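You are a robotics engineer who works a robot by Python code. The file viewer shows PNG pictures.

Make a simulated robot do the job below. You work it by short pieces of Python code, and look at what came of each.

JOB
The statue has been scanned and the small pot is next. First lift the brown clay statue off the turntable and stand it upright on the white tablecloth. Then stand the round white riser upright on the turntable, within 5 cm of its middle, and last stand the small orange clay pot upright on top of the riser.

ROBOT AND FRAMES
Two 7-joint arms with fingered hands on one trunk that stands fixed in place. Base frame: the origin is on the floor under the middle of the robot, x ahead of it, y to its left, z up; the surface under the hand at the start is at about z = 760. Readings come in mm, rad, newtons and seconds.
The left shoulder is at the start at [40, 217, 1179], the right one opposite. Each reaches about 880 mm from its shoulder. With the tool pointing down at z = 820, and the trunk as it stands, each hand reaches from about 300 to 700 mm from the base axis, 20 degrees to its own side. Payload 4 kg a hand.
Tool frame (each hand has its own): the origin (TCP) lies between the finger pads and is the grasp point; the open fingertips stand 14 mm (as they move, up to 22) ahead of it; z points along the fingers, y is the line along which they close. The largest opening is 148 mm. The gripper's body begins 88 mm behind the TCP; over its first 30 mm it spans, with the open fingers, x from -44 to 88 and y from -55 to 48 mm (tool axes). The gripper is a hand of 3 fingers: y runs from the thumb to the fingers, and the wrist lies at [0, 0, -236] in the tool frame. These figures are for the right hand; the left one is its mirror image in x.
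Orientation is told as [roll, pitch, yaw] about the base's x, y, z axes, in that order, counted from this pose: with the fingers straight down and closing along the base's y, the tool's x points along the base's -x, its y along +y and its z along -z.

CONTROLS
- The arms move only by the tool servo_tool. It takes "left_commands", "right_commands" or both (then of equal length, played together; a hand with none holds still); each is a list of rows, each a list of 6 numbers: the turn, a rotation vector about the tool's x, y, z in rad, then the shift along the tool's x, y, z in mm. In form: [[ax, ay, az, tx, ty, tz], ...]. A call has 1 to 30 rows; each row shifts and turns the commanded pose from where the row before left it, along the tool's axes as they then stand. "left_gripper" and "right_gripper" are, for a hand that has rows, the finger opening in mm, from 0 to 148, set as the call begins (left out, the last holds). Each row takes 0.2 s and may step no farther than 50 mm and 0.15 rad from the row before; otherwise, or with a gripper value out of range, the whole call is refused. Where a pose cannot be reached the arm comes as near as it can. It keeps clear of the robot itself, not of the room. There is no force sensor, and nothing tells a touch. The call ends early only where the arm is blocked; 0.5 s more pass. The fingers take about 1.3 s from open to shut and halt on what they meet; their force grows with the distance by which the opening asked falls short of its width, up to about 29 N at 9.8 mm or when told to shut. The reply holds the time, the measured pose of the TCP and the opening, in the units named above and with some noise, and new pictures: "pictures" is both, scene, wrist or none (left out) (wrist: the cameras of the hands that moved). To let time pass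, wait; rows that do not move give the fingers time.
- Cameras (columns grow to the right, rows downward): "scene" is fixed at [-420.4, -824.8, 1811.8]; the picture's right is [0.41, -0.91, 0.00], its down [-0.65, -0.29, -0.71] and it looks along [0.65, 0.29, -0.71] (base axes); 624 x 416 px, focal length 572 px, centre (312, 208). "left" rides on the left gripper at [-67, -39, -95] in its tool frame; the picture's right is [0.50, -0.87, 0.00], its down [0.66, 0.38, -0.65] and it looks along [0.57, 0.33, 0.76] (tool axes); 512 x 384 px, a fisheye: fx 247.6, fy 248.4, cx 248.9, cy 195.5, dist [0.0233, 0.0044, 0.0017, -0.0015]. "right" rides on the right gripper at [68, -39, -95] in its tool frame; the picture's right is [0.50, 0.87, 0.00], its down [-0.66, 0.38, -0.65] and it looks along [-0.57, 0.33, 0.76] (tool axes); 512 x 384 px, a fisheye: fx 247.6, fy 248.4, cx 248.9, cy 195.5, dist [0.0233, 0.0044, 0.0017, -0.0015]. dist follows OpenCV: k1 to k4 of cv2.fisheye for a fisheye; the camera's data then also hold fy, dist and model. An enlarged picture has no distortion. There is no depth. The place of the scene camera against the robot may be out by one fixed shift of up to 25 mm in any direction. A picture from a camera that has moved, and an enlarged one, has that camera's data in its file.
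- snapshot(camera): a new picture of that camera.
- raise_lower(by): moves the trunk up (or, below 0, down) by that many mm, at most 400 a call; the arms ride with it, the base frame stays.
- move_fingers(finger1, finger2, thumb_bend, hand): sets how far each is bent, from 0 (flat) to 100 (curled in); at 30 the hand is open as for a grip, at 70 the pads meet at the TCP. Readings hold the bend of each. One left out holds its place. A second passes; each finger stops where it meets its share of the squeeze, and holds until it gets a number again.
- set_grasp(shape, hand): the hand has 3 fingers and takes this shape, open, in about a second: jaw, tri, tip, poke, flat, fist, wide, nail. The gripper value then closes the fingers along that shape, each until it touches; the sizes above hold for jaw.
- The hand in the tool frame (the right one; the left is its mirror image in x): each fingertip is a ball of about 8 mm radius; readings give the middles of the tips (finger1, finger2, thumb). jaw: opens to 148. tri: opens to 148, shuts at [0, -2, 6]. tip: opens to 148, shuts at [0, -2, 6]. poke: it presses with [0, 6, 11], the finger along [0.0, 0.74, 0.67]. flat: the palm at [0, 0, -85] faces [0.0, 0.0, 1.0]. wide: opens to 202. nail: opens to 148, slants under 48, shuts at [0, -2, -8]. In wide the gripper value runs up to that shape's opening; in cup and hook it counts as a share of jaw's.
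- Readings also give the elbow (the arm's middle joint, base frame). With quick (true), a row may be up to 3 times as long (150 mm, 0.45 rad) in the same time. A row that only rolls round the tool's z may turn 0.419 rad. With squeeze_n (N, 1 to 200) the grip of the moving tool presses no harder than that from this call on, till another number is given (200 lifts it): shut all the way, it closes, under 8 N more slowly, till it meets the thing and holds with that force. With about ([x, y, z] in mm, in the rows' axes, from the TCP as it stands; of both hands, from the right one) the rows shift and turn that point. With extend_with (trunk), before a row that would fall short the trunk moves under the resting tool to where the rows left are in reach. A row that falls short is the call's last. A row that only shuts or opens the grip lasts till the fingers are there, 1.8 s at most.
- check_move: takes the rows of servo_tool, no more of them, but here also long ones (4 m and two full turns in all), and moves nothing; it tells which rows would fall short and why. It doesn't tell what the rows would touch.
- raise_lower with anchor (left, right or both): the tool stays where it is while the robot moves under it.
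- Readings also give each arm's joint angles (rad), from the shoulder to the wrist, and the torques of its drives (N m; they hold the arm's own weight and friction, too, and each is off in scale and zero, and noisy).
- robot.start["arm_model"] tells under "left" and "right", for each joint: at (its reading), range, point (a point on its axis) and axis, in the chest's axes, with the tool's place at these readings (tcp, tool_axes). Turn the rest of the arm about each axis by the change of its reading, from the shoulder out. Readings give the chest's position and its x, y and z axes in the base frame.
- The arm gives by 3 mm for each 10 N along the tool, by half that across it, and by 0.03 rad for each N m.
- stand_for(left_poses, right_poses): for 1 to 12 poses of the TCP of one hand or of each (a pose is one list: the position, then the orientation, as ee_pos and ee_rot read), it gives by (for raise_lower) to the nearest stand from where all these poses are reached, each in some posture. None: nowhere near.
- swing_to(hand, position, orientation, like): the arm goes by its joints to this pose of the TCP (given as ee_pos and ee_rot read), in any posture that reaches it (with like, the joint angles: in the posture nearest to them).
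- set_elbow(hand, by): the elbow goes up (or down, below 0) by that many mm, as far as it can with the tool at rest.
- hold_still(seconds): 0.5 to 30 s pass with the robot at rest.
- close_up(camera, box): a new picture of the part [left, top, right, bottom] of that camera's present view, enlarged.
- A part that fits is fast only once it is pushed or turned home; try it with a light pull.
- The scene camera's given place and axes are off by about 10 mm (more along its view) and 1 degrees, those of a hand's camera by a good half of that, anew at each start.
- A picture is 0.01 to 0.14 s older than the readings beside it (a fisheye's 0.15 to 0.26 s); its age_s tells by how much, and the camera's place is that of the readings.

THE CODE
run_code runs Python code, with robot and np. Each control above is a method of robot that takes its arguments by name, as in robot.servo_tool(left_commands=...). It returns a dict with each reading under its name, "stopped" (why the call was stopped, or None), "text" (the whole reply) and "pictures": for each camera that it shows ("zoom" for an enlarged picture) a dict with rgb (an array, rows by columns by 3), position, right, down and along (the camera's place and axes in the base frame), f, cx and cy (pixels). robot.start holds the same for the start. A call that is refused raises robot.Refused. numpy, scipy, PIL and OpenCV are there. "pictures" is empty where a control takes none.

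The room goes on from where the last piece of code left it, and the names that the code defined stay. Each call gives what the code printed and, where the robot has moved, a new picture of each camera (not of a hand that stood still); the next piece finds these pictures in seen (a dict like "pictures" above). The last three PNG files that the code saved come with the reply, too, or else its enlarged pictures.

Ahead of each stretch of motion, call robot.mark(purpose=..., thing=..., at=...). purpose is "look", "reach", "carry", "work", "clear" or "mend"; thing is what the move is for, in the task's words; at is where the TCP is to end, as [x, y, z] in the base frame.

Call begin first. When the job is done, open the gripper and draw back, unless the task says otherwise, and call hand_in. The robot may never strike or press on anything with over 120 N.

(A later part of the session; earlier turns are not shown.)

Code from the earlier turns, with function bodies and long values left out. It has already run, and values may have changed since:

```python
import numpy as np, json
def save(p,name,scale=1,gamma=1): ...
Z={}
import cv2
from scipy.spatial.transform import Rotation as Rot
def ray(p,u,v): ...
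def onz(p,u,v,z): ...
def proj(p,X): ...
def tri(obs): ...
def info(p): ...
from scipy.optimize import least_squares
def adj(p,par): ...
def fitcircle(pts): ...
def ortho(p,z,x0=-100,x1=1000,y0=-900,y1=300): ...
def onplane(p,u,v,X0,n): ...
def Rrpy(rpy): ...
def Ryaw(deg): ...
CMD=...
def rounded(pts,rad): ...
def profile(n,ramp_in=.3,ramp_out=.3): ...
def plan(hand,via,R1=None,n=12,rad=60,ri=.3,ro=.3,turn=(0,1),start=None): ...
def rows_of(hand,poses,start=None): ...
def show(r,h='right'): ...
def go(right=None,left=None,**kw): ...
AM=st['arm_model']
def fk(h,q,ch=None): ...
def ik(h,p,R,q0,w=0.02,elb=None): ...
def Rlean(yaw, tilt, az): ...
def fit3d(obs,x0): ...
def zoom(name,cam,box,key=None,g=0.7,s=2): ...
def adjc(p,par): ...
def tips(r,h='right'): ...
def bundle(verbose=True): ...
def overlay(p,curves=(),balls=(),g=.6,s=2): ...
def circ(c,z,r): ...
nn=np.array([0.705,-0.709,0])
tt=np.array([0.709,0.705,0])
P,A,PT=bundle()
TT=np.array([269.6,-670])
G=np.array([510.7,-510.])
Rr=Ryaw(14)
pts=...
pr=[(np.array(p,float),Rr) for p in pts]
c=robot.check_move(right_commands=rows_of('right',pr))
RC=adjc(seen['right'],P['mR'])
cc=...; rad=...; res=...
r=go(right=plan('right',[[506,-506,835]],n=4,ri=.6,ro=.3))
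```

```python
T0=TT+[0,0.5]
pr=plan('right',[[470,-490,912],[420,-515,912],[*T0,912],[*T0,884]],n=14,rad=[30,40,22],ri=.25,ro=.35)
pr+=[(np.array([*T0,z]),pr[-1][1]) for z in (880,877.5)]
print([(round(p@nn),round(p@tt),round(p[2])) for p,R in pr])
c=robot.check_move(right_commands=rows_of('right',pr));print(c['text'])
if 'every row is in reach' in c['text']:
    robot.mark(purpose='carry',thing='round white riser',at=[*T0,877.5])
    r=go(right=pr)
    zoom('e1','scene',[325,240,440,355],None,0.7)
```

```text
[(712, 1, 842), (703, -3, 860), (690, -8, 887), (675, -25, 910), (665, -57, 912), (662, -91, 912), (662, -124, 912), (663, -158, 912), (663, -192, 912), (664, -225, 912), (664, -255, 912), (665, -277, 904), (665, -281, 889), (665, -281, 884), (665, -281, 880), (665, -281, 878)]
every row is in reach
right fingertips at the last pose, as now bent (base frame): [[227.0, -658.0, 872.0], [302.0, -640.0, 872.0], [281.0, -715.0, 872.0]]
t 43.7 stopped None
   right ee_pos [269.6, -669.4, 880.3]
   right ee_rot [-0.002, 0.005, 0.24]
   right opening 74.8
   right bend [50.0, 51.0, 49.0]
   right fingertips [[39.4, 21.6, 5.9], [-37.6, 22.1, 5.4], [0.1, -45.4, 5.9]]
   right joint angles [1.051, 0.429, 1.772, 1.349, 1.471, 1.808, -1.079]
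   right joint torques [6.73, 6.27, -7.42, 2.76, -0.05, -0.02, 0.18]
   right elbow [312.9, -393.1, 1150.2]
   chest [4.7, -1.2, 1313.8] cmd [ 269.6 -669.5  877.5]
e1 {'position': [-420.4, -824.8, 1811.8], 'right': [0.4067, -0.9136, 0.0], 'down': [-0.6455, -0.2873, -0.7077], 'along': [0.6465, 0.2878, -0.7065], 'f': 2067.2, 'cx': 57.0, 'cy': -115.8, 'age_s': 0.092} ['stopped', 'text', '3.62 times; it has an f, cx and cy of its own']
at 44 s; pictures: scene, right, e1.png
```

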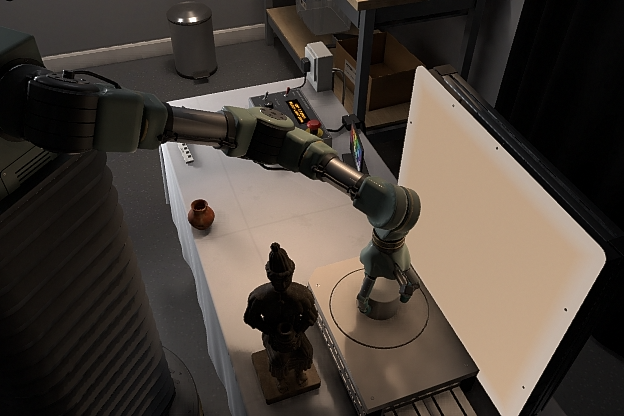

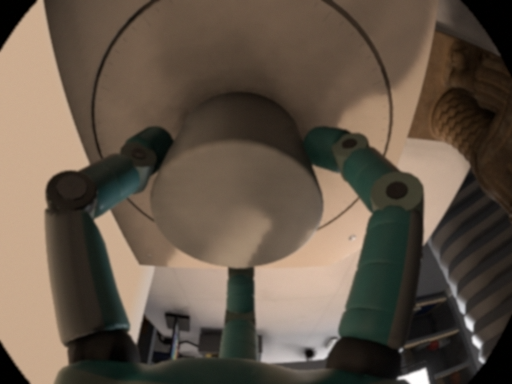

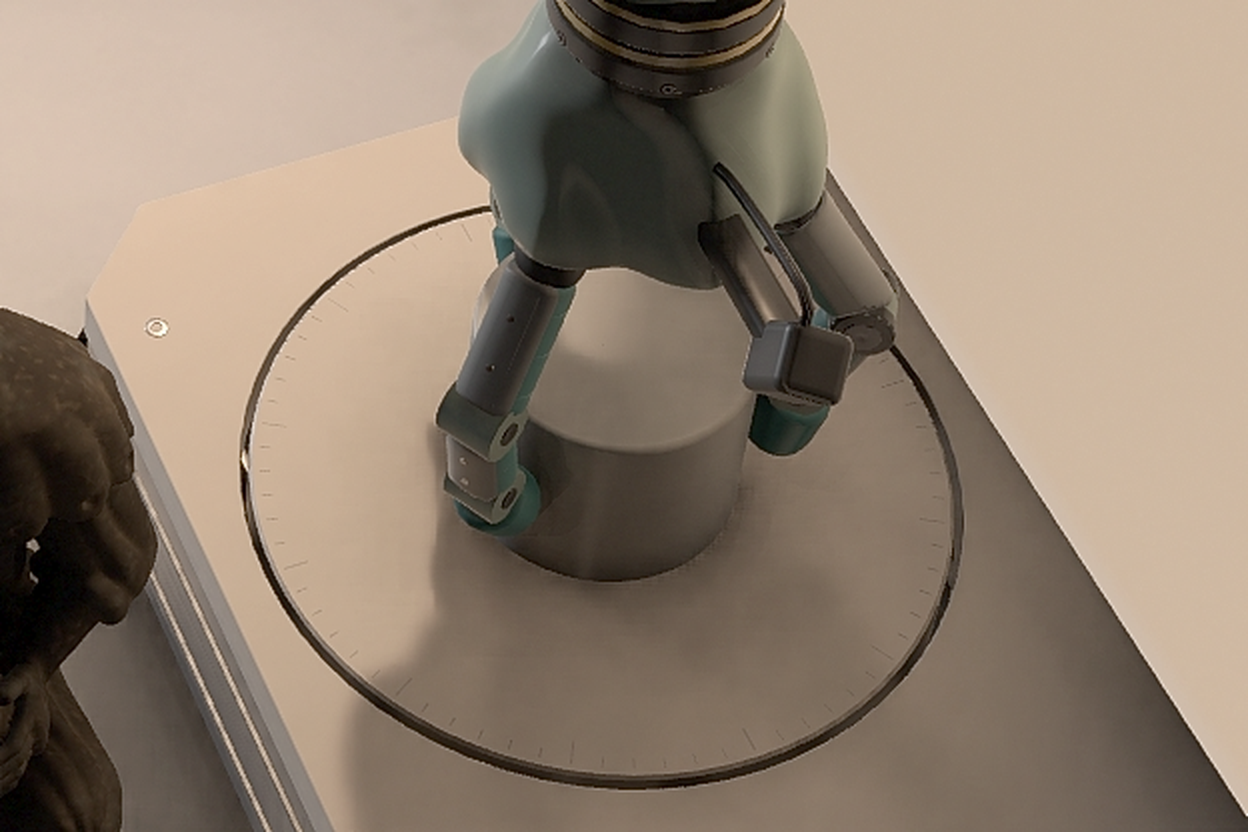

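```python
A['e1']=adj(Z['e1'],P['S'])
for z in (839,842): print('riser foot',z,fitcircle([onz(A['e1'],u/2,v/2,z) for u,v in [(510,545),(560,573),(615,582),(680,566),(720,535),(738,495)]])[:2])
print('fk',fk('right',np.array(r['right_joint angles']),r['chest position'])[0],'at pick',fk('right',np.array([1.023,0.159,1.538,0.785,1.606,1.52,-0.12]),[5.6,-.7,1313.9])[0])
POT=np.array([375.6,-168.])
for az in (-75,-60,-90):
  for tilt in (12,15,18,20,22,24):
    Rp=Rlean(az+90,tilt,az);d=Rp[:,2]
    g=np.array([*POT,817])-6*d
    chk=[(np.array([*TT,950.]),Ryaw(14)),(np.array([370,-420,950.]),Rlean(az+90,tilt*.5,az)),(g-70*d,Rp),(g,Rp),(g+[0,-10,50],Rp)]
    t=robot.check_move(right_commands=rows_of('right',chk))['text'].split('\n')[0]
    print(az,tilt,t[:230])
    if 'every row' in t: break
```

```text
riser foot 839 (array([ 271.6, -670.4]), np.float64(38.94127846317327))
riser foot 842 (array([ 269.4, -670.9]), np.float64(38.81984347854564))
fk [ 265.7 -668.9  881.8] at pick [ 507.7 -511.   802. ]
-75 12 every row is in reach
-60 12 every row is in reach
-90 12 every row is in reach
at 44 s; pictures: scene
```

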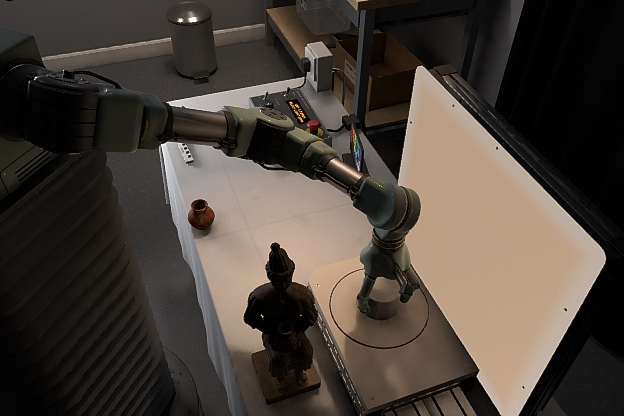

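```python
for tilt in (0,4,8):
    Rp=Rlean(15,tilt,-75);d=Rp[:,2]
    g=np.array([*POT,797])
    chk=[(np.array([*TT,950.]),Ryaw(14)),(np.array([370,-420,950.]),Rlean(15,tilt*.5,-75)),(g-90*d,Rp),(g,Rp),(g+[0,-10,70],Rp),(np.array([370,-420,970.]),Rp),(np.array([*TT,970.]),Rp),(np.array([*TT,937.]),Rp)]
    c=robot.check_move(right_commands=rows_of('right',chk));print(tilt,c['text'].split('\n')[0],list(c))
CHn=np.array([5.5,-1,1313.8])
def jac(q):
    p,R,_=fk('right',q,CHn);J=np.zeros((6,7))
    for i in range(7):
        dq=q.copy();dq[i]+=1e-5;p2,R2,_=fk('right',dq,CHn);J[:3,i]=(p2-p)/1e-5/1000;J[3:,i]=Rot.from_matrix(R2@R.T).as_rotvec()/1e-5
    return p,R,J
lo,hi=np.array(AM['right']['range']).T
def track(q,poses,margin=.03):
    out=[]
    for P_,R_ in poses:
        for it in range(12):
            p,R,J=jac(q);e=np.r_[(P_-p)/1000,Rot.from_matrix(R_@R.T).as_rotvec()]
            if np.linalg.norm(e)<1e-4: break
            free=np.ones(7,bool)
            for k in range(3):
                dq=np.zeros(7);Jf=J[:,free];dq[free]=Jf.T@np.linalg.solve(Jf@Jf.T+1e-5*np.eye(6),e)
                bad=((q+dq<lo+margin)&(dq<0))|((q+dq>hi-margin)&(dq>0))
                if not bad.any(): break
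                free&=~bad
            q=q+dq*min(1,.1/np.abs(dq).max())
        out.append((q.copy(),fk('right',q,CHn)[2][3],np.linalg.norm(e[:3])*1000))
    return out
# test the model on a move already made
s0=(np.array([108,-532,1038.]),Ryaw(14))
o=track(np.array([1.758,0.501,1.78,2.314,1.23,1.471,-1.908]),plan('right',[[108,-532,1165],[250,-500,1165],[546,-436.5,950],[546,-436.5,865]],n=40,rad=[35,70,70],start=s0))
print('model',o[-1][0].round(2).tolist(),o[-1][1],'was [1.122,-0.063,1.47,1.047,1.485,1.686,-0.178] [369.5,-224.2,1162.8]')
qn=np.array(r['right_joint angles'])
for tilt in (0,10):
    Rp=Rlean(15,tilt,-75);g=np.array([*POT,797])
    p1=plan('right',[[*TT,950],[370,-420,950],g-90*Rp[:,2],g],Rp,n=40,turn=(.1,.8));o1=track(qn,p1)
    p2=plan('right',[g+[0,-10,90],[370,-420,970],[*TT,970],[*TT,937]],Rp,n=40,start=p1[-1]);o2=track(o1[-1][0],p2)
    print('tilt',tilt)
    for (p,R),(q,el,e) in list(zip(p1+p2,o1+o2))[3::4]: print(p,q.round(2).tolist(),el,round(e,1))
```

```text
0 every row is in reach ['stopped', 'text', 'every row is in reach', 'right fingertips at the last pose, as now bent (base frame)', 'pictures']
4 right hand would fall short: row 6, 7 (row 6: joint 5, 6 at its end (1 is at the shoulder); short by 31.0 mm and 0.0 rad; another posture of the arm reaches the last pose; with extend_with the robot looks for a place from which the rows are in reach) ['stopped', 'text', 'right hand would fall short', 'right fingertips at the last pose, as now bent (base frame)', 'pictures']
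8 right hand would fall short: row 6, 7 (row 6: joint 5, 6 at its end (1 is at the shoulder); short by 73.0 mm and 0.0 rad; another posture of the arm reaches the last pose; with extend_with the robot looks for a place from which the rows are in reach) ['stopped', 'text', 'right hand would fall short', 'right fingertips at the last pose, as now bent (base frame)', 'pictures']
model [1.13, -0.05, 1.48, 1.02, 1.48, 1.68, -0.16] [ 372.1 -226.  1160. ] was [1.122,-0.063,1.47,1.047,1.485,1.686,-0.178] [369.5,-224.2,1162.8]
tilt 0
[ 269.7 -669.3  898.8] [1.09, 0.43, 1.75, 1.37, 1.42, 1.83, -1.11] [ 320.5 -396.  1162.2] 0.0
[ 280.9 -641.8  945. ] [1.21, 0.36, 1.7, 1.54, 1.3, 1.89, -1.2] [ 349.4 -371.3 1194.4] 0.0
[ 310.3 -568.6  950. ] [1.25, 0.14, 1.69, 1.75, 1.29, 1.89, -1.2] [ 377.9 -297.9 1198.8] 0.0
[ 341.3 -491.5  950. ] [1.26, -0.08, 1.67, 1.9, 1.3, 1.89, -1.13] [ 387.9 -216.4 1199.5] 0.0
[ 366.1 -412.5  945.4] [1.24, -0.31, 1.64, 2.01, 1.33, 1.88, -1.0] [ 377.2 -133.8 1197.2] 0.0
[ 372.  -331.6  927.9] [1.21, -0.37, 1.64, 1.99, 1.36, 1.88, -0.93] [ 368.2 -113.4 1188. ] 57.3
[ 373.8 -250.9  907.7] [1.21, -0.37, 1.64, 1.93, 1.35, 1.88, -0.88] [ 368.2 -113.4 1188. ] 133.4
[ 375.3 -181.2  873.8] [1.21, -0.37, 1.64, 1.86, 1.35, 1.88, -0.81] [ 368.2 -113.4 1188. ] 200.0
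[ 375.6 -168.   818.3] [1.21, -0.37, 1.64, 1.82, 1.34, 1.88, -0.77] [ 368.2 -113.4 1188. ] 224.9
[ 375.6 -168.   797. ] [1.21, -0.37, 1.64, 1.81, 1.34, 1.88, -0.76] [ 368.2 -113.4 1188. ] 233.3
[ 375.6 -170.2  817.1] [1.21, -0.37, 1.64, 1.82, 1.34, 1.88, -0.77] [ 368.2 -113.4 1188. ] 223.6
[ 375.4 -185.4  869.7] [1.21, -0.37, 1.64, 1.86, 1.35, 1.88, -0.81] [ 368.2 -113.4 1188. ] 196.7
[ 374.  -246.8  910.6] [1.21, -0.37, 1.64, 1.93, 1.35, 1.88, -0.88] [ 368.2 -113.4 1188. ] 137.0
[ 372.3 -321.6  936.3] [1.21, -0.37, 1.64, 2.0, 1.35, 1.89, -0.95] [ 368.2 -113.4 1188. ] 66.8
[ 368.7 -396.8  960.4] [1.5, -0.31, 1.9, 2.05, 1.35, 1.54, -0.92] [ 394.7 -131.2 1278.8] 0.0
[ 348.9 -472.4  970. ] [1.52, -0.09, 1.88, 1.95, 1.29, 1.55, -1.04] [ 405.3 -210.5 1285.2] 0.0
[ 319.5 -545.7  970. ] [1.51, 0.12, 1.87, 1.83, 1.25, 1.55, -1.13] [ 397.8 -289.  1283.1] 0.0
[ 291.3 -615.9  970. ] [1.49, 0.32, 1.86, 1.65, 1.21, 1.57, -1.15] [ 375.3 -359.7 1279.1] 0.0
[ 272.  -664.1  955.7] [1.44, 0.47, 1.88, 1.48, 1.21, 1.57, -1.13] [ 349.5 -405.7 1263.7] 0.0
[ 269.6 -670.   937. ] [1.39, 0.48, 1.9, 1.43, 1.24, 1.56, -1.11] [ 343.  -411.5 1249. ] 0.0
tilt 10
[ 269.7 -669.3  898.5] [1.09, 0.43, 1.75, 1.37, 1.42, 1.83, -1.1] [ 320.4 -396.  1162. ] 0.0
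[ 280.5 -642.9  944.5] [1.21, 0.36, 1.71, 1.53, 1.29, 1.89, -1.2] [ 348.5 -373.4 1194.7] 0.0
[ 309.4 -570.9  950. ] [1.26, 0.17, 1.7, 1.71, 1.25, 1.91, -1.2] [ 376.8 -308.  1203.1] 0.0
[ 339.9 -494.9  950. ] [1.29, -0.03, 1.7, 1.84, 1.23, 1.92, -1.14] [ 390.1 -235.8 1208.1] 0.0
[ 365.4 -417.5  945.8] [1.29, -0.23, 1.69, 1.93, 1.23, 1.94, -1.04] [ 387.1 -162.8 1209.9] 0.0
[ 373.3 -338.2  927.8] [1.48, -0.37, 1.99, 2.0, 1.34, 1.58, -0.85] [ 388.1 -110.7 1269.9] 0.0
[ 376.5 -259.2  906.3] [1.71, -0.36, 2.44, 2.03, 1.48, 1.1, -0.66] [ 387.9 -104.  1341.5] 0.0
[ 378.3 -191.5  870.6] [1.65, -0.36, 2.53, 1.93, 1.55, 1.0, -0.58] [ 388.5 -102.8 1318.5] 41.1
[ 376.5 -171.5  817.6] [1.51, -0.36, 2.53, 1.78, 1.62, 0.96, -0.53] [ 385.3 -102.8 1267.4] 51.6
[ 375.6 -168.   797. ] [1.45, -0.36, 2.53, 1.72, 1.65, 0.94, -0.5] [ 382.2 -102.8 1248.5] 50.6
[ 375.6 -170.2  817.1] [1.5, -0.36, 2.53, 1.78, 1.63, 0.96, -0.53] [ 385.2 -102.8 1266.6] 52.9
[ 375.4 -185.4  869.7] [1.65, -0.36, 2.53, 1.93, 1.56, 1.01, -0.59] [ 388.5 -102.8 1316.9] 47.2
[ 374.  -246.8  910.6] [1.77, -0.35, 2.52, 2.05, 1.5, 1.02, -0.65] [ 387.6 -108.6 1358.3] 0.0
[ 372.3 -321.6  936.3] [1.8, -0.16, 2.43, 2.02, 1.33, 1.05, -0.71] [ 398.9 -175.7 1376.7] 0.0
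[ 368.7 -396.8  960.4] [1.84, 0.01, 2.33, 1.93, 1.15, 1.09, -0.73] [ 397.6 -240.7 1391.1] 0.0
[ 348.9 -472.4  970. ] [1.84, 0.19, 2.25, 1.81, 1.02, 1.13, -0.77] [ 386.4 -307.9 1391.1] 0.0
[ 319.5 -545.7  970. ] [1.82, 0.38, 2.2, 1.66, 0.9, 1.17, -0.81] [ 364.7 -372.9 1380.3] 0.0
[ 291.3 -615.9  970. ] [1.79, 0.55, 2.16, 1.45, 0.79, 1.26, -0.82] [ 333.8 -429.6 1363.6] 0.0
[ 272.  -664.1  955.7] [1.72, 0.69, 2.17, 1.25, 0.73, 1.33, -0.8] [ 305.2 -468.1 1336.3] 0.0
[ 269.6 -670.   937. ] [1.66, 0.72, 2.21, 1.19, 0.74, 1.32, -0.79] [ 299.6 -474.7 1319.3] 0.0
at 44 s; pictures: scene
```

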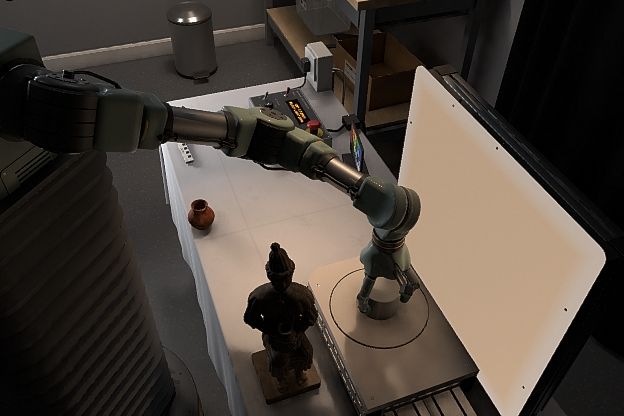

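```python
def swivels(p,R,step=10):
    W=np.array(p)-236*R[:,2];S=fk('right',qn,CHn)[2][1];u=(W-S)/np.linalg.norm(W-S)
    dn=np.array([0,0,-1.]);dn-=u*(dn@u);dn/=np.linalg.norm(dn);ins=np.cross(dn,u);ins*=np.sign(ins@np.cross([0,0,1],u))
    res={}
    rng=np.random.default_rng(0)
    for k in range(70):
        q0=lo+(hi-lo)*rng.random(7);q0[0]=rng.uniform(0,2.4);q0[1]=rng.uniform(-.4,1.2)
        q,e=ik2(p,R,q0)
        if e<1:
            el=fk('right',q,CHn)[2][3];a=np.degrees(np.arctan2((el-S)@ins,(el-S)@dn));res[(int(round(a/step)*step),int(np.sign(q[5])))]=(q,el)
    for k in sorted(res): print('  ',k,res[k][0].round(2).tolist(),res[k][1])
def ik2(p,R,q0):
    def f(q):
        a,S,pts=fk('right',q,CHn);return np.r_[a-p,200*Rot.from_matrix(R.T@S).as_rotvec(),.05*(q-q0)]
    s=least_squares(f,np.clip(q0,lo+1e-3,hi-1e-3),bounds=(lo,hi),max_nfev=40);return s.x,np.linalg.norm(s.fun[:6])
print('pot');swivels(np.array([*POT,820]),Ryaw(14),15)
probe=[(np.array([*POT,960.]),None),(np.array([450,-120,1100.]),None)]
for tilt in (0,10,18,22,26):
    Rp=Rlean(15,tilt,-75);g=np.array([*POT,822])
    p1=plan('right',[[*TT,950],[370,-420,950],g-70*Rp[:,2],g],Rp,n=20,turn=(.1,.7))
    t1=robot.check_move(right_commands=rows_of('right',p1))['text'].split('\n')[0]
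    t2=robot.check_move(right_commands=rows_of('right',p1+[(p,Rp) for p,_ in probe]+[(probe[1][0],Ryaw(15))]))['text'].split('\n')[0]
    print(tilt,t1[:200],'|| probe:',t2[:200])
```

```text
pot
   (-135, 1) [1.48, 0.45, -2.42, 1.91, -2.31, 0.92, 2.79] [ 373.9 -357.4 1261.1]
   (-120, 1) [1.33, 0.57, -2.17, 1.91, -2.4, 1.16, 2.57] [ 347.5 -391.8 1220.5]
   (-105, -1) [1.14, 0.64, -1.89, 1.91, 1.41, -1.39, 0.02] [ 316.6 -412.8 1176.6]
   (-105, 1) [1.27, 0.6, -2.09, 1.91, -2.43, 1.23, 2.51] [ 338.6 -399.6 1207.6]
   (-90, -1) [1.04, 0.66, -1.75, 1.91, 1.42, -1.5, -0.0] [ 301.3 -418.  1155.8]
   (-75, -1) [0.65, 0.63, -1.19, 1.91, 1.45, -1.93, -0.06] [ 236.4 -409.6 1073.3]
   (-75, 1) [0.76, 0.66, -1.36, 1.91, -2.82, 1.79, 1.98] [ 256.6 -417.2 1098. ]
   (-60, -1) [0.47, 0.55, -0.92, 1.91, 1.45, -2.15, -0.1] [ 202.5 -386.2 1033.7]
   (-45, -1) [0.32, 0.42, -0.67, 1.91, 1.45, -2.39, -0.14] [ 169.6 -347.7  998.1]
   (-45, 1) [0.33, 0.43, -0.68, 1.91, 2.82, 2.37, 1.23] [ 171.8 -351.  1000.5]
   (-30, -1) [0.27, 0.35, -0.56, 1.91, 1.44, -2.49, -0.16] [ 156.6 -326.6  985.3]
   (-15, 1) [0.17, 0.16, -0.33, 1.91, 2.22, 2.7, 0.58] [ 130.5 -265.1  963. ]
   (0, -1) [0.13, -0.06, -0.1, 1.91, 1.17, -2.78, -0.51] [ 115.2 -190.7  956.9]
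   (0, 1) [0.13, -0.05, -0.11, 1.91, 1.88, 2.78, 0.2] [ 115.6 -194.3  956.8]
   (15, -1) [0.12, -0.16, 0.0, 1.91, 1.0, -2.74, -0.69] [ 113.2 -157.6  960.4]
   (30, -1) [0.14, -0.35, 0.19, 1.91, 0.64, -2.56, -1.09] [117.1 -97.5 976.6]
   (30, 1) [0.13, -0.3, 0.14, 1.91, 1.73, 2.61, 0.0] [ 115.  -112.9  971.2]
0 every row is in reach || probe: right hand would fall short: row 22, 23 (row 22: joint 5, 6 at its end (1 is at the shoulder); short by 166.0 mm and 0.0 rad; another posture of the arm reaches the last pose; with extend_with the rob
10 every row is in reach || probe: right hand would fall short: row 21, 22, 23 (row 21: joint 5, 6 at its end (1 is at the shoulder); short by 10.0 mm and 0.0 rad; another posture of the arm reaches the last pose; with extend_with the 
18 every row is in reach || probe: right hand would fall short: row 21, 22, 23 (row 21: joint 2, 3 at its end (1 is at the shoulder); short by 140.0 mm and 0.0 rad; another posture of the arm reaches the last pose; with extend_with the
22 every row is in reach || probe: right hand would fall short: row 21, 22, 23 (row 21: joint 2, 3 at its end (1 is at the shoulder); short by 23.0 mm and 0.0 rad; another posture of the arm reaches the last pose; with extend_with the 
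26 every row is in reach || probe: right hand would fall short: row 22, 23 (row 22: the arm would meet the robot's body; short by 132.0 mm and 0.0 rad; another posture of the arm reaches the last pose; with extend_with the robot looks
at 44 s; pictures: scene
```

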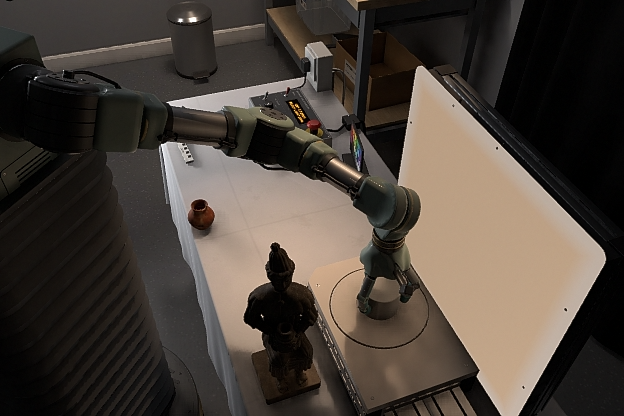

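```python
robot.mark(purpose='clear',thing='round white riser',at=[*TT,950])
r=go(right=[CMD['right']],right_gripper=100)
s=robot.snapshot(camera='right')['pictures']['right'];RCs=adjc(s,P['mR']);u,v=proj(RCs,[*POT,797]);print(u,v)
zoom('e2','scene',[325,240,440,355],None,0.7)
zoom('q1','right',[int(u-30),int(v-30),int(u+30),int(min(v+30,384))],'R6',0.7)
zoom('q0','right',[60,0,420,290],'R6',0.7)
```

```text
t 45.1 stopped None
   right ee_pos [269.1, -669.4, 877.6]
   right ee_rot [0.0, 0.003, 0.24]
   right opening 97.3
   right bend [43.0, 43.0, 44.0]
   right fingertips [[49.7, 28.3, 6.3], [-49.7, 29.8, 5.1], [-0.2, -58.1, 5.6]]
   right joint angles [1.049, 0.428, 1.775, 1.349, 1.473, 1.806, -1.079]
   right joint torques [7.53, 6.84, -7.3, 2.9, -0.08, -0.19, 0.15]
   right elbow [314.0, -397.3, 1151.0]
   chest [5.1, -1.7, 1314.3] cmd [ 269.6 -669.5  877.5]
376.65528182483365 315.79720732338717
e2 {'position': [-420.4, -824.8, 1811.8], 'right': [0.4067, -0.9136, 0.0], 'down': [-0.6455, -0.2873, -0.7077], 'along': [0.6465, 0.2878, -0.7065], 'f': 2067.2, 'cx': 57.0, 'cy': -115.8, 'age_s': 0.098} ['stopped', 'text', '3.62 times; it has an f, cx and cy of its own']
q1 {'position': [214.1, -725.4, 974.1], 'right': [-0.6923, 0.7216, 0.0017], 'down': [0.5476, 0.5238, 0.6525], 'along': [0.4699, 0.4527, -0.7577], 'f': 1255.0, 'cx': -540.4, 'cy': -491.3, 'age_s': 0.182} ['stopped', 'text', '5.07 times; it has an f, cx and cy of its own']
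q0 {'position': [214.1, -725.4, 974.1], 'right': [-0.6923, 0.7216, 0.0017], 'down': [0.5476, 0.5238, 0.6525], 'along': [0.4699, 0.4527, -0.7577], 'f': 221.0, 'cx': 275.7, 'cy': 343.4, 'age_s': 0.182} ['stopped', 'text', '0.89 times; it has an f, cx and cy of its own']
at 45 s; pictures: scene, right, e2.png, q1.png, q0.png
```

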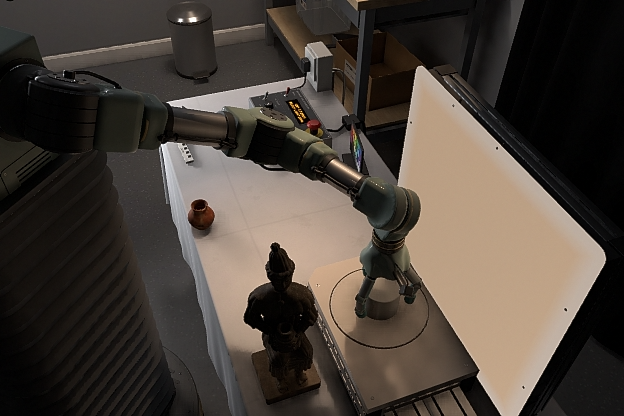

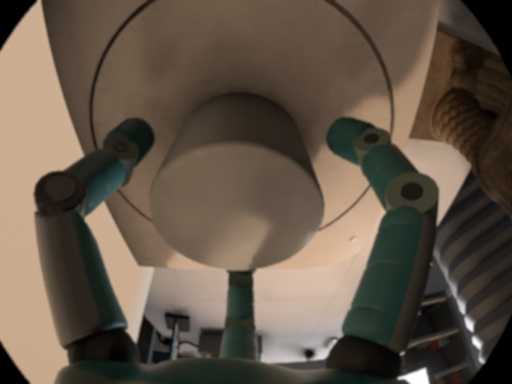

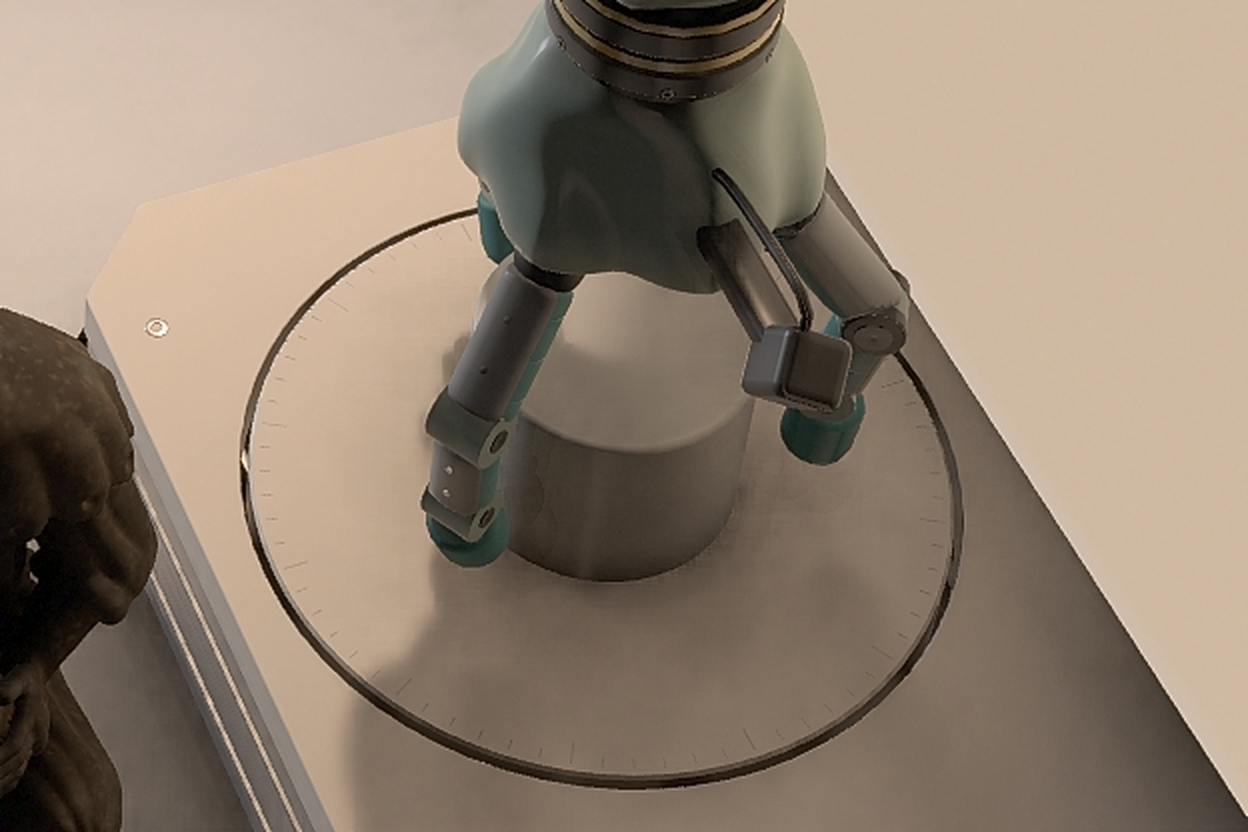

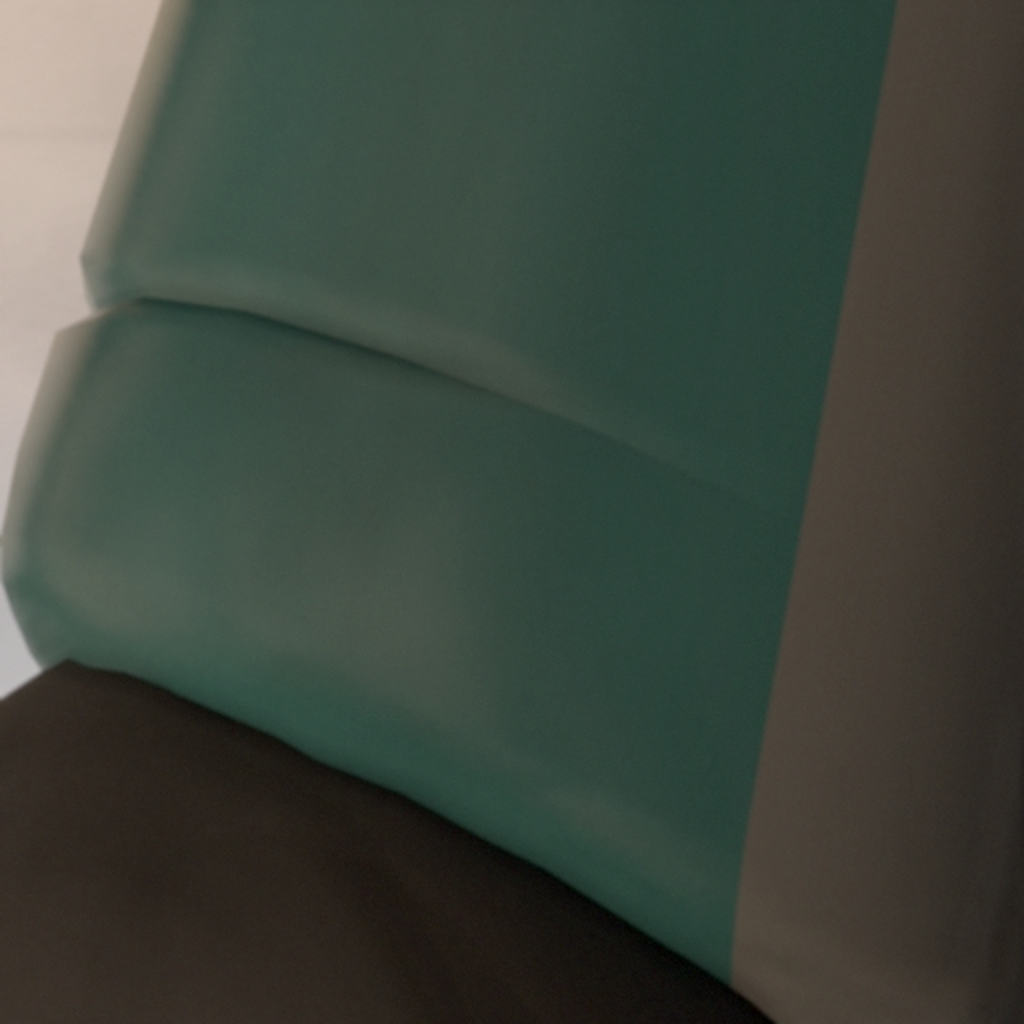

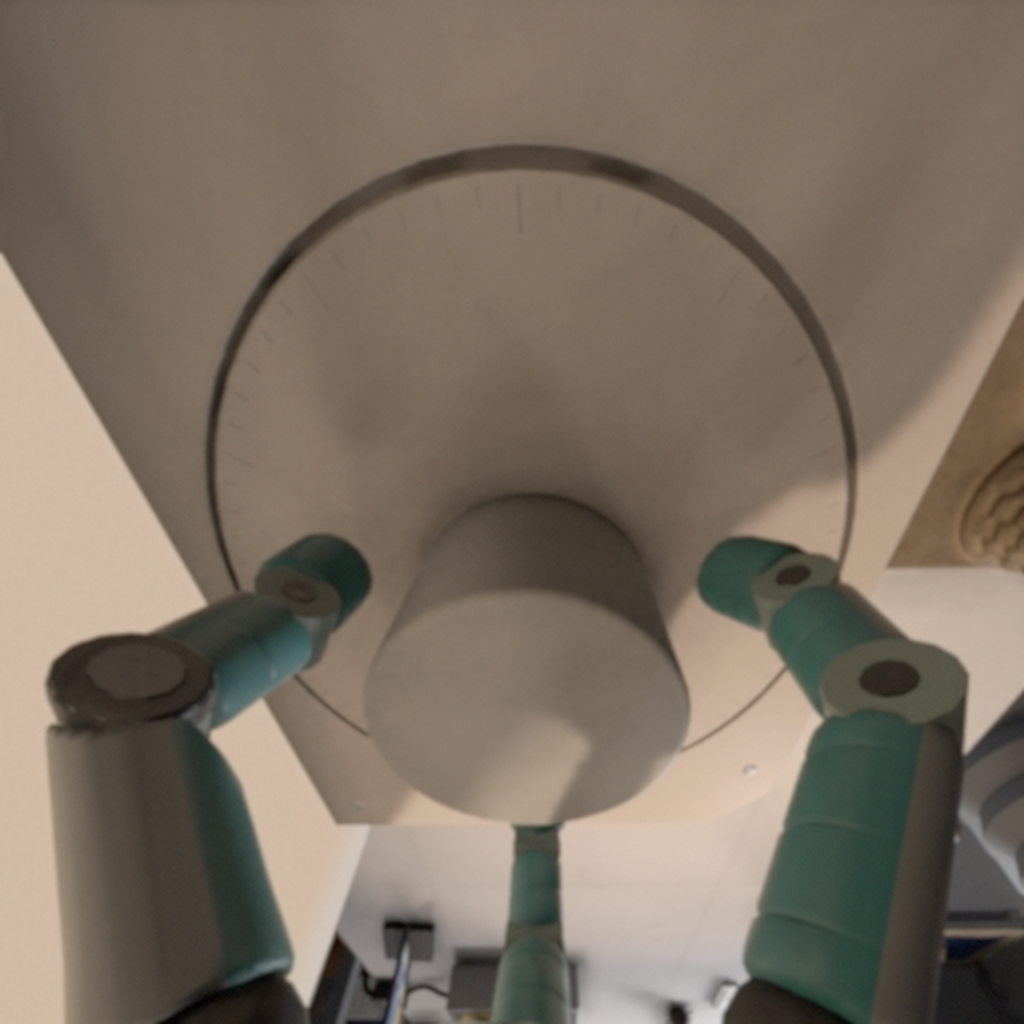

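```python
def rectify(p,X,f=3000,size=500):
    o=np.array(p['position']);al=np.array(X)-o;al/=np.linalg.norm(al);rt=np.cross(al,[0,0,1]);rt/=np.linalg.norm(rt);dn=np.cross(al,rt)
    U,V=np.meshgrid(np.arange(size)+.5-size/2,np.arange(size)+.5-size/2)
    D=al+U[...,None]/f*rt+V[...,None]/f*dn;c=D@np.array([p['right'],p['down'],p['along']]).T
    if p.get('model')=='fisheye':
        rr=np.hypot(c[...,0],c[...,1]);t=np.arctan2(rr,c[...,2]);k=p['dist'];td=t*(1+k[0]*t**2+k[1]*t**4+k[2]*t**6+k[3]*t**8)
        u=p['cx']+p['f']*td*c[...,0]/rr;v=p['cy']+p['fy']*td*c[...,1]/rr
    else: u=p['cx']+p['f']*c[...,0]/c[...,2];v=p['cy']+p['f']*c[...,1]/c[...,2]
    im=cv2.remap(np.array(p['rgb']),(u-.5).astype(np.float32),(v-.5).astype(np.float32),cv2.INTER_CUBIC)
    return dict(position=o,right=rt,down=dn,along=al,f=f,cx=size/2,cy=size/2,rgb=im)
PROF=np.array([(0,0),(19,0),(23,4),(27.5,11),(31,19),(32.8,26),(33,30),(32,34),(29,39),(24.5,45),(20,50.5),(17.5,55),(17,58.5),(17.8,62),(19.8,65.5),(20.7,67),(20.3,68.5),(0,68.5)],float)
def sil(p,c,z0,prof=PROF,s=2,g=.7):
    im=overlay(p,g=g,s=s);m=np.zeros(im.shape[:2],np.uint8)
    for a,b in zip(prof[:-1],prof[1:]):
        pts=np.array([proj(p,x)*s for x in circ(c,z0+a[1],a[0])+circ(c,z0+b[1],b[0])]).round().astype(np.int32)
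        cv2.fillConvexPoly(m,cv2.convexHull(pts),255)
    cs,_=cv2.findContours(m,cv2.RETR_EXTERNAL,cv2.CHAIN_APPROX_NONE);cv2.drawContours(im,cs,-1,(0,255,0),1);return im
A['p1']=adj(Z['p1'],P['S'])
views=[]
for p in (RC,A['p1'],A['g2'],A['h3']):
    d=np.linalg.norm(np.array(p['position'])-[*POT,795]);v=rectify(p,[*POT,795],f=3.2*d,size=320);views.append(sil(v,POT,760.5))
save(np.vstack([np.hstack(views[:2]),np.hstack(views[2:])]),'a.png')
```

```text
at 45 s; pictures: a.png
```

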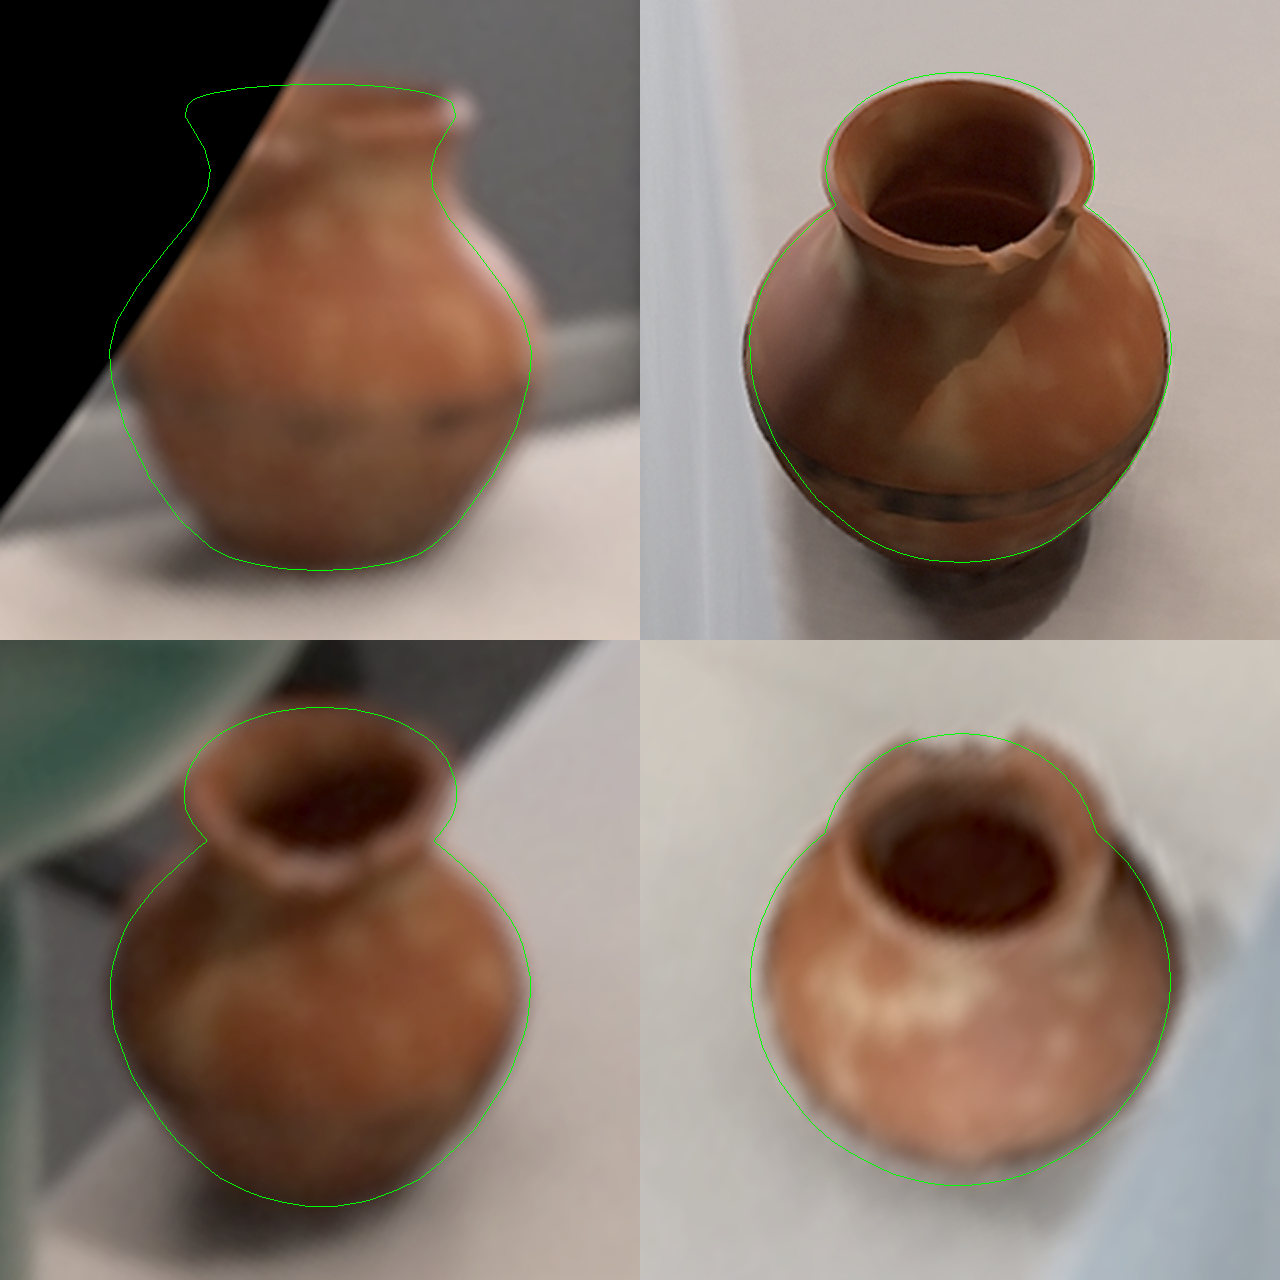

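```python
from scipy.optimize import minimize
PROF=np.array([(0,0),(17,0),(21,4),(25.5,11),(29.5,19),(32,26),(33,31),(32.3,35),(29.8,39.5),(25,45.5),(20.3,51),(17.7,55),(17,58.5),(17.8,62),(19.8,65.5),(20.7,67),(20.3,68.5),(0,68.5)],float)
def sd(X):
    p=np.array([np.hypot(X[0],X[1]),X[2]]);best=None
    for a,b in zip(PROF[:-1],PROF[1:]):
        t=np.clip((p-a)@(b-a)/((b-a)@(b-a)),0,1);c=a+t*(b-a);d=np.linalg.norm(p-c)
        if best is None or d<best[0]: best=(d,c)
    d,c=best;sg=1 if (p[1]>68.5 or p[0]>np.interp(p[1],PROF[1:-1,1],PROF[1:-1,0])) else -1
    u=X[:2]/p[0];C=np.r_[c[0]*u,c[1]];return sg*d,C,(X-C)/d*sg
def grasp(theta,phi,h):
    # wrist leans toward +x; first finger at azimuth phi
    R=Rot.from_rotvec([0,np.radians(theta),0]).as_matrix()
    dirs=[R@np.array([np.cos(np.radians(phi+120*k)),np.sin(np.radians(phi+120*k)),0]) for k in range(3)]
    f=lambda x:[sd(np.array([x[0],x[1],h])+x[2]*d)[0]-8 for d in dirs]
    s=least_squares(f,[0,0,45 if h<45 else 30]);x=s.x
    B=[np.array([x[0],x[1],h])+x[2]*d for d in dirs];C=[sd(b)[1] for b in B];N=[-sd(b)[2] for b in B]
    def worst(w):
        w=np.exp(np.r_[w,0]);c=(w[:,None]*np.array(C)).sum(0)/w.sum()
        return max(np.degrees(np.arccos((c-a)@n/np.linalg.norm(c-a))) for a,n in zip(C,N))
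    m=minimize(worst,[0.01,0.02],method='Nelder-Mead')
    return x,np.array([b[2] for b in B]),np.degrees(np.arcsin([n[2] for n in N])),m.fun,s.cost
for th in (23,):
  for phi in (0,30,60):
    print('lean',th,'phi',phi)
    for h in (22,24,26,28,30,32,34,56,58,60,62,64):
        x,zs,el,w,cost=grasp(th,phi,h);print('  h',h,'off',x[:2],'open',round(2*x[2]-16,1),'ball z',zs,'normal up',el,'need deg',round(w,1),round(cost,2))
```

```text
lean 23 phi 0
  h 22 off [-4.2  0. ] open 63.0 ball z [ 6.6 29.7 29.7] normal up [32.7  9.2  9.2] need deg 21.9 0.0
  h 24 off [-3.6  0. ] open 63.8 ball z [ 8.4 31.8 31.8] normal up [26.6 -5.7 -5.7] need deg 7.0 0.0
  h 26 off [-2.7 -0. ] open 64.1 ball z [10.4 33.8 33.8] normal up [26.6 -9.9 -9.9] need deg 3.8 0.0
  h 28 off [-1.9  0. ] open 64.3 ball z [12.3 35.8 35.8] normal up [26.6 -9.9 -9.9] need deg 3.8 0.0
  h 30 off [-0.9  0. ] open 64.3 ball z [14.3 37.8 37.8] normal up [ 26.6 -20.8 -20.8] need deg 9.7 0.0
  h 32 off [ 0.5 -0. ] open 63.6 ball z [16.5 39.8 39.8] normal up [ 19.7 -29.1 -29.1] need deg 18.2 0.0
  h 34 off [ 1.7 -0. ] open 62.6 ball z [18.7 41.7 41.7] normal up [ 19.7 -29.1 -29.1] need deg 18.7 0.0
  h 56 off [ 8.3 -0. ] open 44.9 ball z [44.1 62.  62. ] normal up [-35.1  31.   31. ] need deg 73.0 0.0
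  h 58 off [ 6.3 -0. ] open 46.3 ball z [45.8 64.1 64.1] normal up [-38.7  21.4  21.4] need deg 75.7 0.0
  h 60 off [ 4.7 -0. ] open 46.3 ball z [47.8 66.1 66.1] normal up [-38.7   6.6   6.6] need deg 74.0 0.0
  h 62 off [3.4 0. ] open 45.3 ball z [50. 68. 68.] normal up [-38.7  -7.1  -7.1] need deg 72.2 0.0
  h 64 off [2.2 0. ] open 43.6 ball z [52.4 69.8 69.8] normal up [-40.5 -14.9 -14.9] need deg 73.4 0.0
lean 23 phi 30
  h 22 off [-4.2  0.2] open 62.0 ball z [ 8.8 35.2 22. ] normal up [26.6 -9.9 19.7] need deg 22.3 0.0
  h 24 off [-3.3 -0.1] open 62.9 ball z [10.6 37.4 24. ] normal up [ 26.6 -17.1  14.5] need deg 16.9 0.0
  h 26 off [-2.2 -0.4] open 63.3 ball z [12.6 39.4 26. ] normal up [ 26.6 -29.1  11.3] need deg 13.8 0.0
  h 28 off [-1.  -0.8] open 63.6 ball z [14.5 41.5 28. ] normal up [ 26.6 -29.1  11.3] need deg 13.0 0.0
  h 30 off [ 0.2 -1.1] open 63.7 ball z [16.5 43.5 30. ] normal up [ 19.7 -29.9   7.2] need deg 11.8 0.0
  h 32 off [ 1.5 -1.3] open 63.2 ball z [18.6 45.4 32. ] normal up [ 19.7 -38.7  -7.2] need deg 20.8 0.0
  h 34 off [ 2.8 -1.3] open 62.4 ball z [20.7 47.3 34. ] normal up [ 19.7 -38.7  -9.9] need deg 20.8 0.0
  h 56 off [4.2 4.7] open 45.9 ball z [45.5 66.5 56. ] normal up [-38.7   3.8 -33. ] need deg 58.7 0.0
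code40:20: RuntimeWarning: invalid value encountered in scalar divide
  return max(np.degrees(np.arccos((c-a)@n/np.linalg.norm(c-a))) for a,n in zip(C,N))
  h 58 off [3.1 4.8] open 43.8 ball z [47.9 68.1 58. ] normal up [-38.7  -8.  -33. ] need deg 49.5 0.0
  h 60 off [2.2 3.7] open 43.0 ball z [50. 70. 60.] normal up [-38.7 -14.9  29.7] need deg 68.8 0.0
  h 62 off [1.4 2.2] open 42.4 ball z [52.1 71.9 62. ] normal up [-40.5 -25.   31. ] need deg 71.5 0.0
  h 64 off [0.9 0.5] open 41.2 ball z [54.3 73.7 64. ] normal up [-40.5 -40.3  22. ] need deg 71.0 0.0
lean 23 phi 60
  h 22 off [-4.3  0. ] open 61.5 ball z [14.4 37.1 14.4] normal up [ 26.6 -15.5  26.6] need deg 17.1 0.0
  h 24 off [-3. -0.] open 62.3 ball z [16.4 39.3 16.4] normal up [ 19.7 -29.1  19.7] need deg 10.5 0.0
  h 26 off [-1.7 -0. ] open 62.6 ball z [18.3 41.4 18.3] normal up [ 19.7 -29.1  19.7] need deg 9.9 0.0
  h 28 off [-0.5 -0. ] open 62.9 ball z [20.3 43.4 20.3] normal up [ 19.7 -29.3  19.7] need deg 9.4 0.0
  h 30 off [ 1. -0.] open 62.9 ball z [22.3 45.4 22.3] normal up [ 19.7 -38.7  19.7] need deg 19.5 0.0
  h 32 off [ 2.5 -0. ] open 62.7 ball z [24.3 47.4 24.3] normal up [ 12.2 -38.7  12.2] need deg 18.3 0.0
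  h 34 off [ 3.8 -0. ] open 62.2 ball z [26.4 49.3 26.4] normal up [ 11.3 -38.7  11.3] need deg 18.1 0.0
  h 56 off [ 0.9 -0. ] open 48.0 ball z [49.7 68.5 49.7] normal up [-38.7 -10.9 -38.7] need deg 47.2 0.0
  h 58 off [-0.1  0. ] open 45.1 ball z [52.  69.9 52. ] normal up [-40.5 -14.9 -40.5] need deg 47.8 0.0
  h 60 off [-1.1 -0. ] open 42.0 ball z [54.3 71.3 54.3] normal up [-40.5 -20.8 -40.5] need deg 46.9 0.0
  h 62 off [-1.8 -0. ] open 39.0 ball z [56.6 72.7 56.6] normal up [-33. -32. -33.] need deg 40.3 0.0
  h 64 off [-1.4  0. ] open 36.9 ball z [58.8 74.3 58.8] normal up [ 12.9 -46.8  12.9] need deg 30.9 0.0
at 45 s; pictures: none, as the robot has not moved
```

```python
def Rz(deg): return Rot.from_euler('z',deg,degrees=True).as_matrix()
def potplan(tilt,az=285,h=26.5,c=None,z0=760.5):
    c=POT if c is None else c
    Rp=Rlean(az-210,tilt,az);d=Rp[:,2];w=np.array([np.cos(np.radians(az)),np.sin(np.radians(az)),0])
    return np.array([*c,z0+h])-1.3*w-6*d,Rp,d
qn=np.array(r['right_joint angles'])
for tilt in (18,20,22,24):
    g,Rp,d=potplan(tilt)
    p1=plan('right',[[*T0,948],[360,-540,948],g-150*d,g-72*d],Rp,n=18,rad=[30,70,60],turn=(.15,.7))
    p2=plan('right',[g],n=5,start=p1[-1])
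    Rt=Rz(-70)@Rp;gt=np.array([*TT,0])+Rz(-70)@(g-[*POT,0])+[0,0,139]
    p3=plan('right',[g-60*d,[375,-400,960],[360,-540,960],[gt[0],gt[1],960],gt],Rt,n=20,rad=[30,70,70,20],turn=(.2,.75),start=p2[-1])
    a=[p1[i] for i in range(len(p1))]+[p2[-1]]
    t1=robot.check_move(right_commands=rows_of('right',a+p3[1::2]))['text'].split('\n')[0]
    t2=robot.check_move(right_commands=rows_of('right',a+[(np.array([380,-130,1000.]),Rp)]))['text'].split('\n')[0]
    print(tilt,g,t1[:200],'|| probe:',t2[:120])
    o=track(qn,p1+p2+p3,margin=.005)
    print('   model',[(o[i][0][1:3].round(2).tolist(),o[i][1].round().tolist(),round(float(o[i][2]),1)) for i in (9,13,17,22,26,34,42)],'j7',round(o[22][0][6],2),round(o[-1][0][6],2))
```

```text
18 [ 375.7 -168.5  792.7] every row is in reach || probe: right hand would fall short: row 20 (row 20: joint 2, 3 at its end (1 is at the shoulder); short by 199.0 mm and 0.0 rad
   model [([-0.13, 1.87], [400.0, -198.0, 1250.0], 0.0), ([-0.37, 2.35], [388.0, -103.0, 1342.0], 0.0), ([-0.4, 2.52], [385.0, -91.0, 1307.0], 0.0), ([-0.4, 2.56], [379.0, -91.0, 1253.0], 0.5), ([-0.35, 2.54], [390.0, -108.0, 1306.0], 0.0), ([0.28, 2.2], [381.0, -340.0, 1363.0], 0.0), ([0.77, 2.17], [285.0, -488.0, 1304.0], 0.0)] j7 -1.57 -1.05
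20 [ 375.8 -168.7  792.6] every row is in reach || probe: right hand would fall short: row 20 (row 20: joint 2, 3 at its end (1 is at the shoulder); short by 177.0 mm and 0.0 rad
   model [([-0.1, 1.88], [401.0, -208.0, 1252.0], 0.0), ([-0.39, 2.26], [388.0, -100.0, 1320.0], 0.0), ([-0.39, 2.48], [385.0, -93.0, 1297.0], 0.0), ([-0.39, 2.52], [378.0, -92.0, 1246.0], 0.0), ([-0.34, 2.5], [391.0, -110.0, 1298.0], 0.0), ([0.29, 2.18], [381.0, -343.0, 1354.0], 0.0), ([0.78, 2.16], [282.0, -490.0, 1297.0], 0.0)] j7 -1.58 -1.08
22 [ 375.8 -168.9  792.6] every row is in reach || probe: right hand would fall short: row 20 (row 20: joint 2, 3 at its end (1 is at the shoulder); short by 154.0 mm and 0.0 rad
   model [([-0.07, 1.9], [401.0, -218.0, 1254.0], 0.0), ([-0.36, 2.23], [390.0, -109.0, 1311.0], 0.1), ([-0.39, 2.42], [384.0, -94.0, 1285.0], 0.0), ([-0.4, 2.48], [376.0, -92.0, 1238.0], 0.0), ([-0.34, 2.46], [390.0, -112.0, 1288.0], 0.0), ([0.29, 2.16], [381.0, -346.0, 1345.0], 0.0), ([0.79, 2.15], [279.0, -492.0, 1287.0], 0.0)] j7 -1.59 -1.12
24 [ 375.9 -169.1  792.5] every row is in reach || probe: right hand would fall short: row 20 (row 20: joint 2, 3 at its end (1 is at the shoulder); short by 127.0 mm and 0.0 rad
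   model [([-0.05, 1.91], [402.0, -228.0, 1256.0], 0.0), ([-0.39, 2.09], [386.0, -102.0, 1278.0], 0.0), ([-0.39, 2.37], [384.0, -96.0, 1273.0], 0.0), ([-0.39, 2.44], [375.0, -94.0, 1229.0], 0.0), ([-0.34, 2.42], [390.0, -115.0, 1278.0], 0.0), ([0.3, 2.14], [381.0, -349.0, 1335.0], 0.0), ([0.79, 2.14], [276.0, -494.0, 1278.0], 0.0)] j7 -1.6 -1.16
at 45 s; pictures: scene
```

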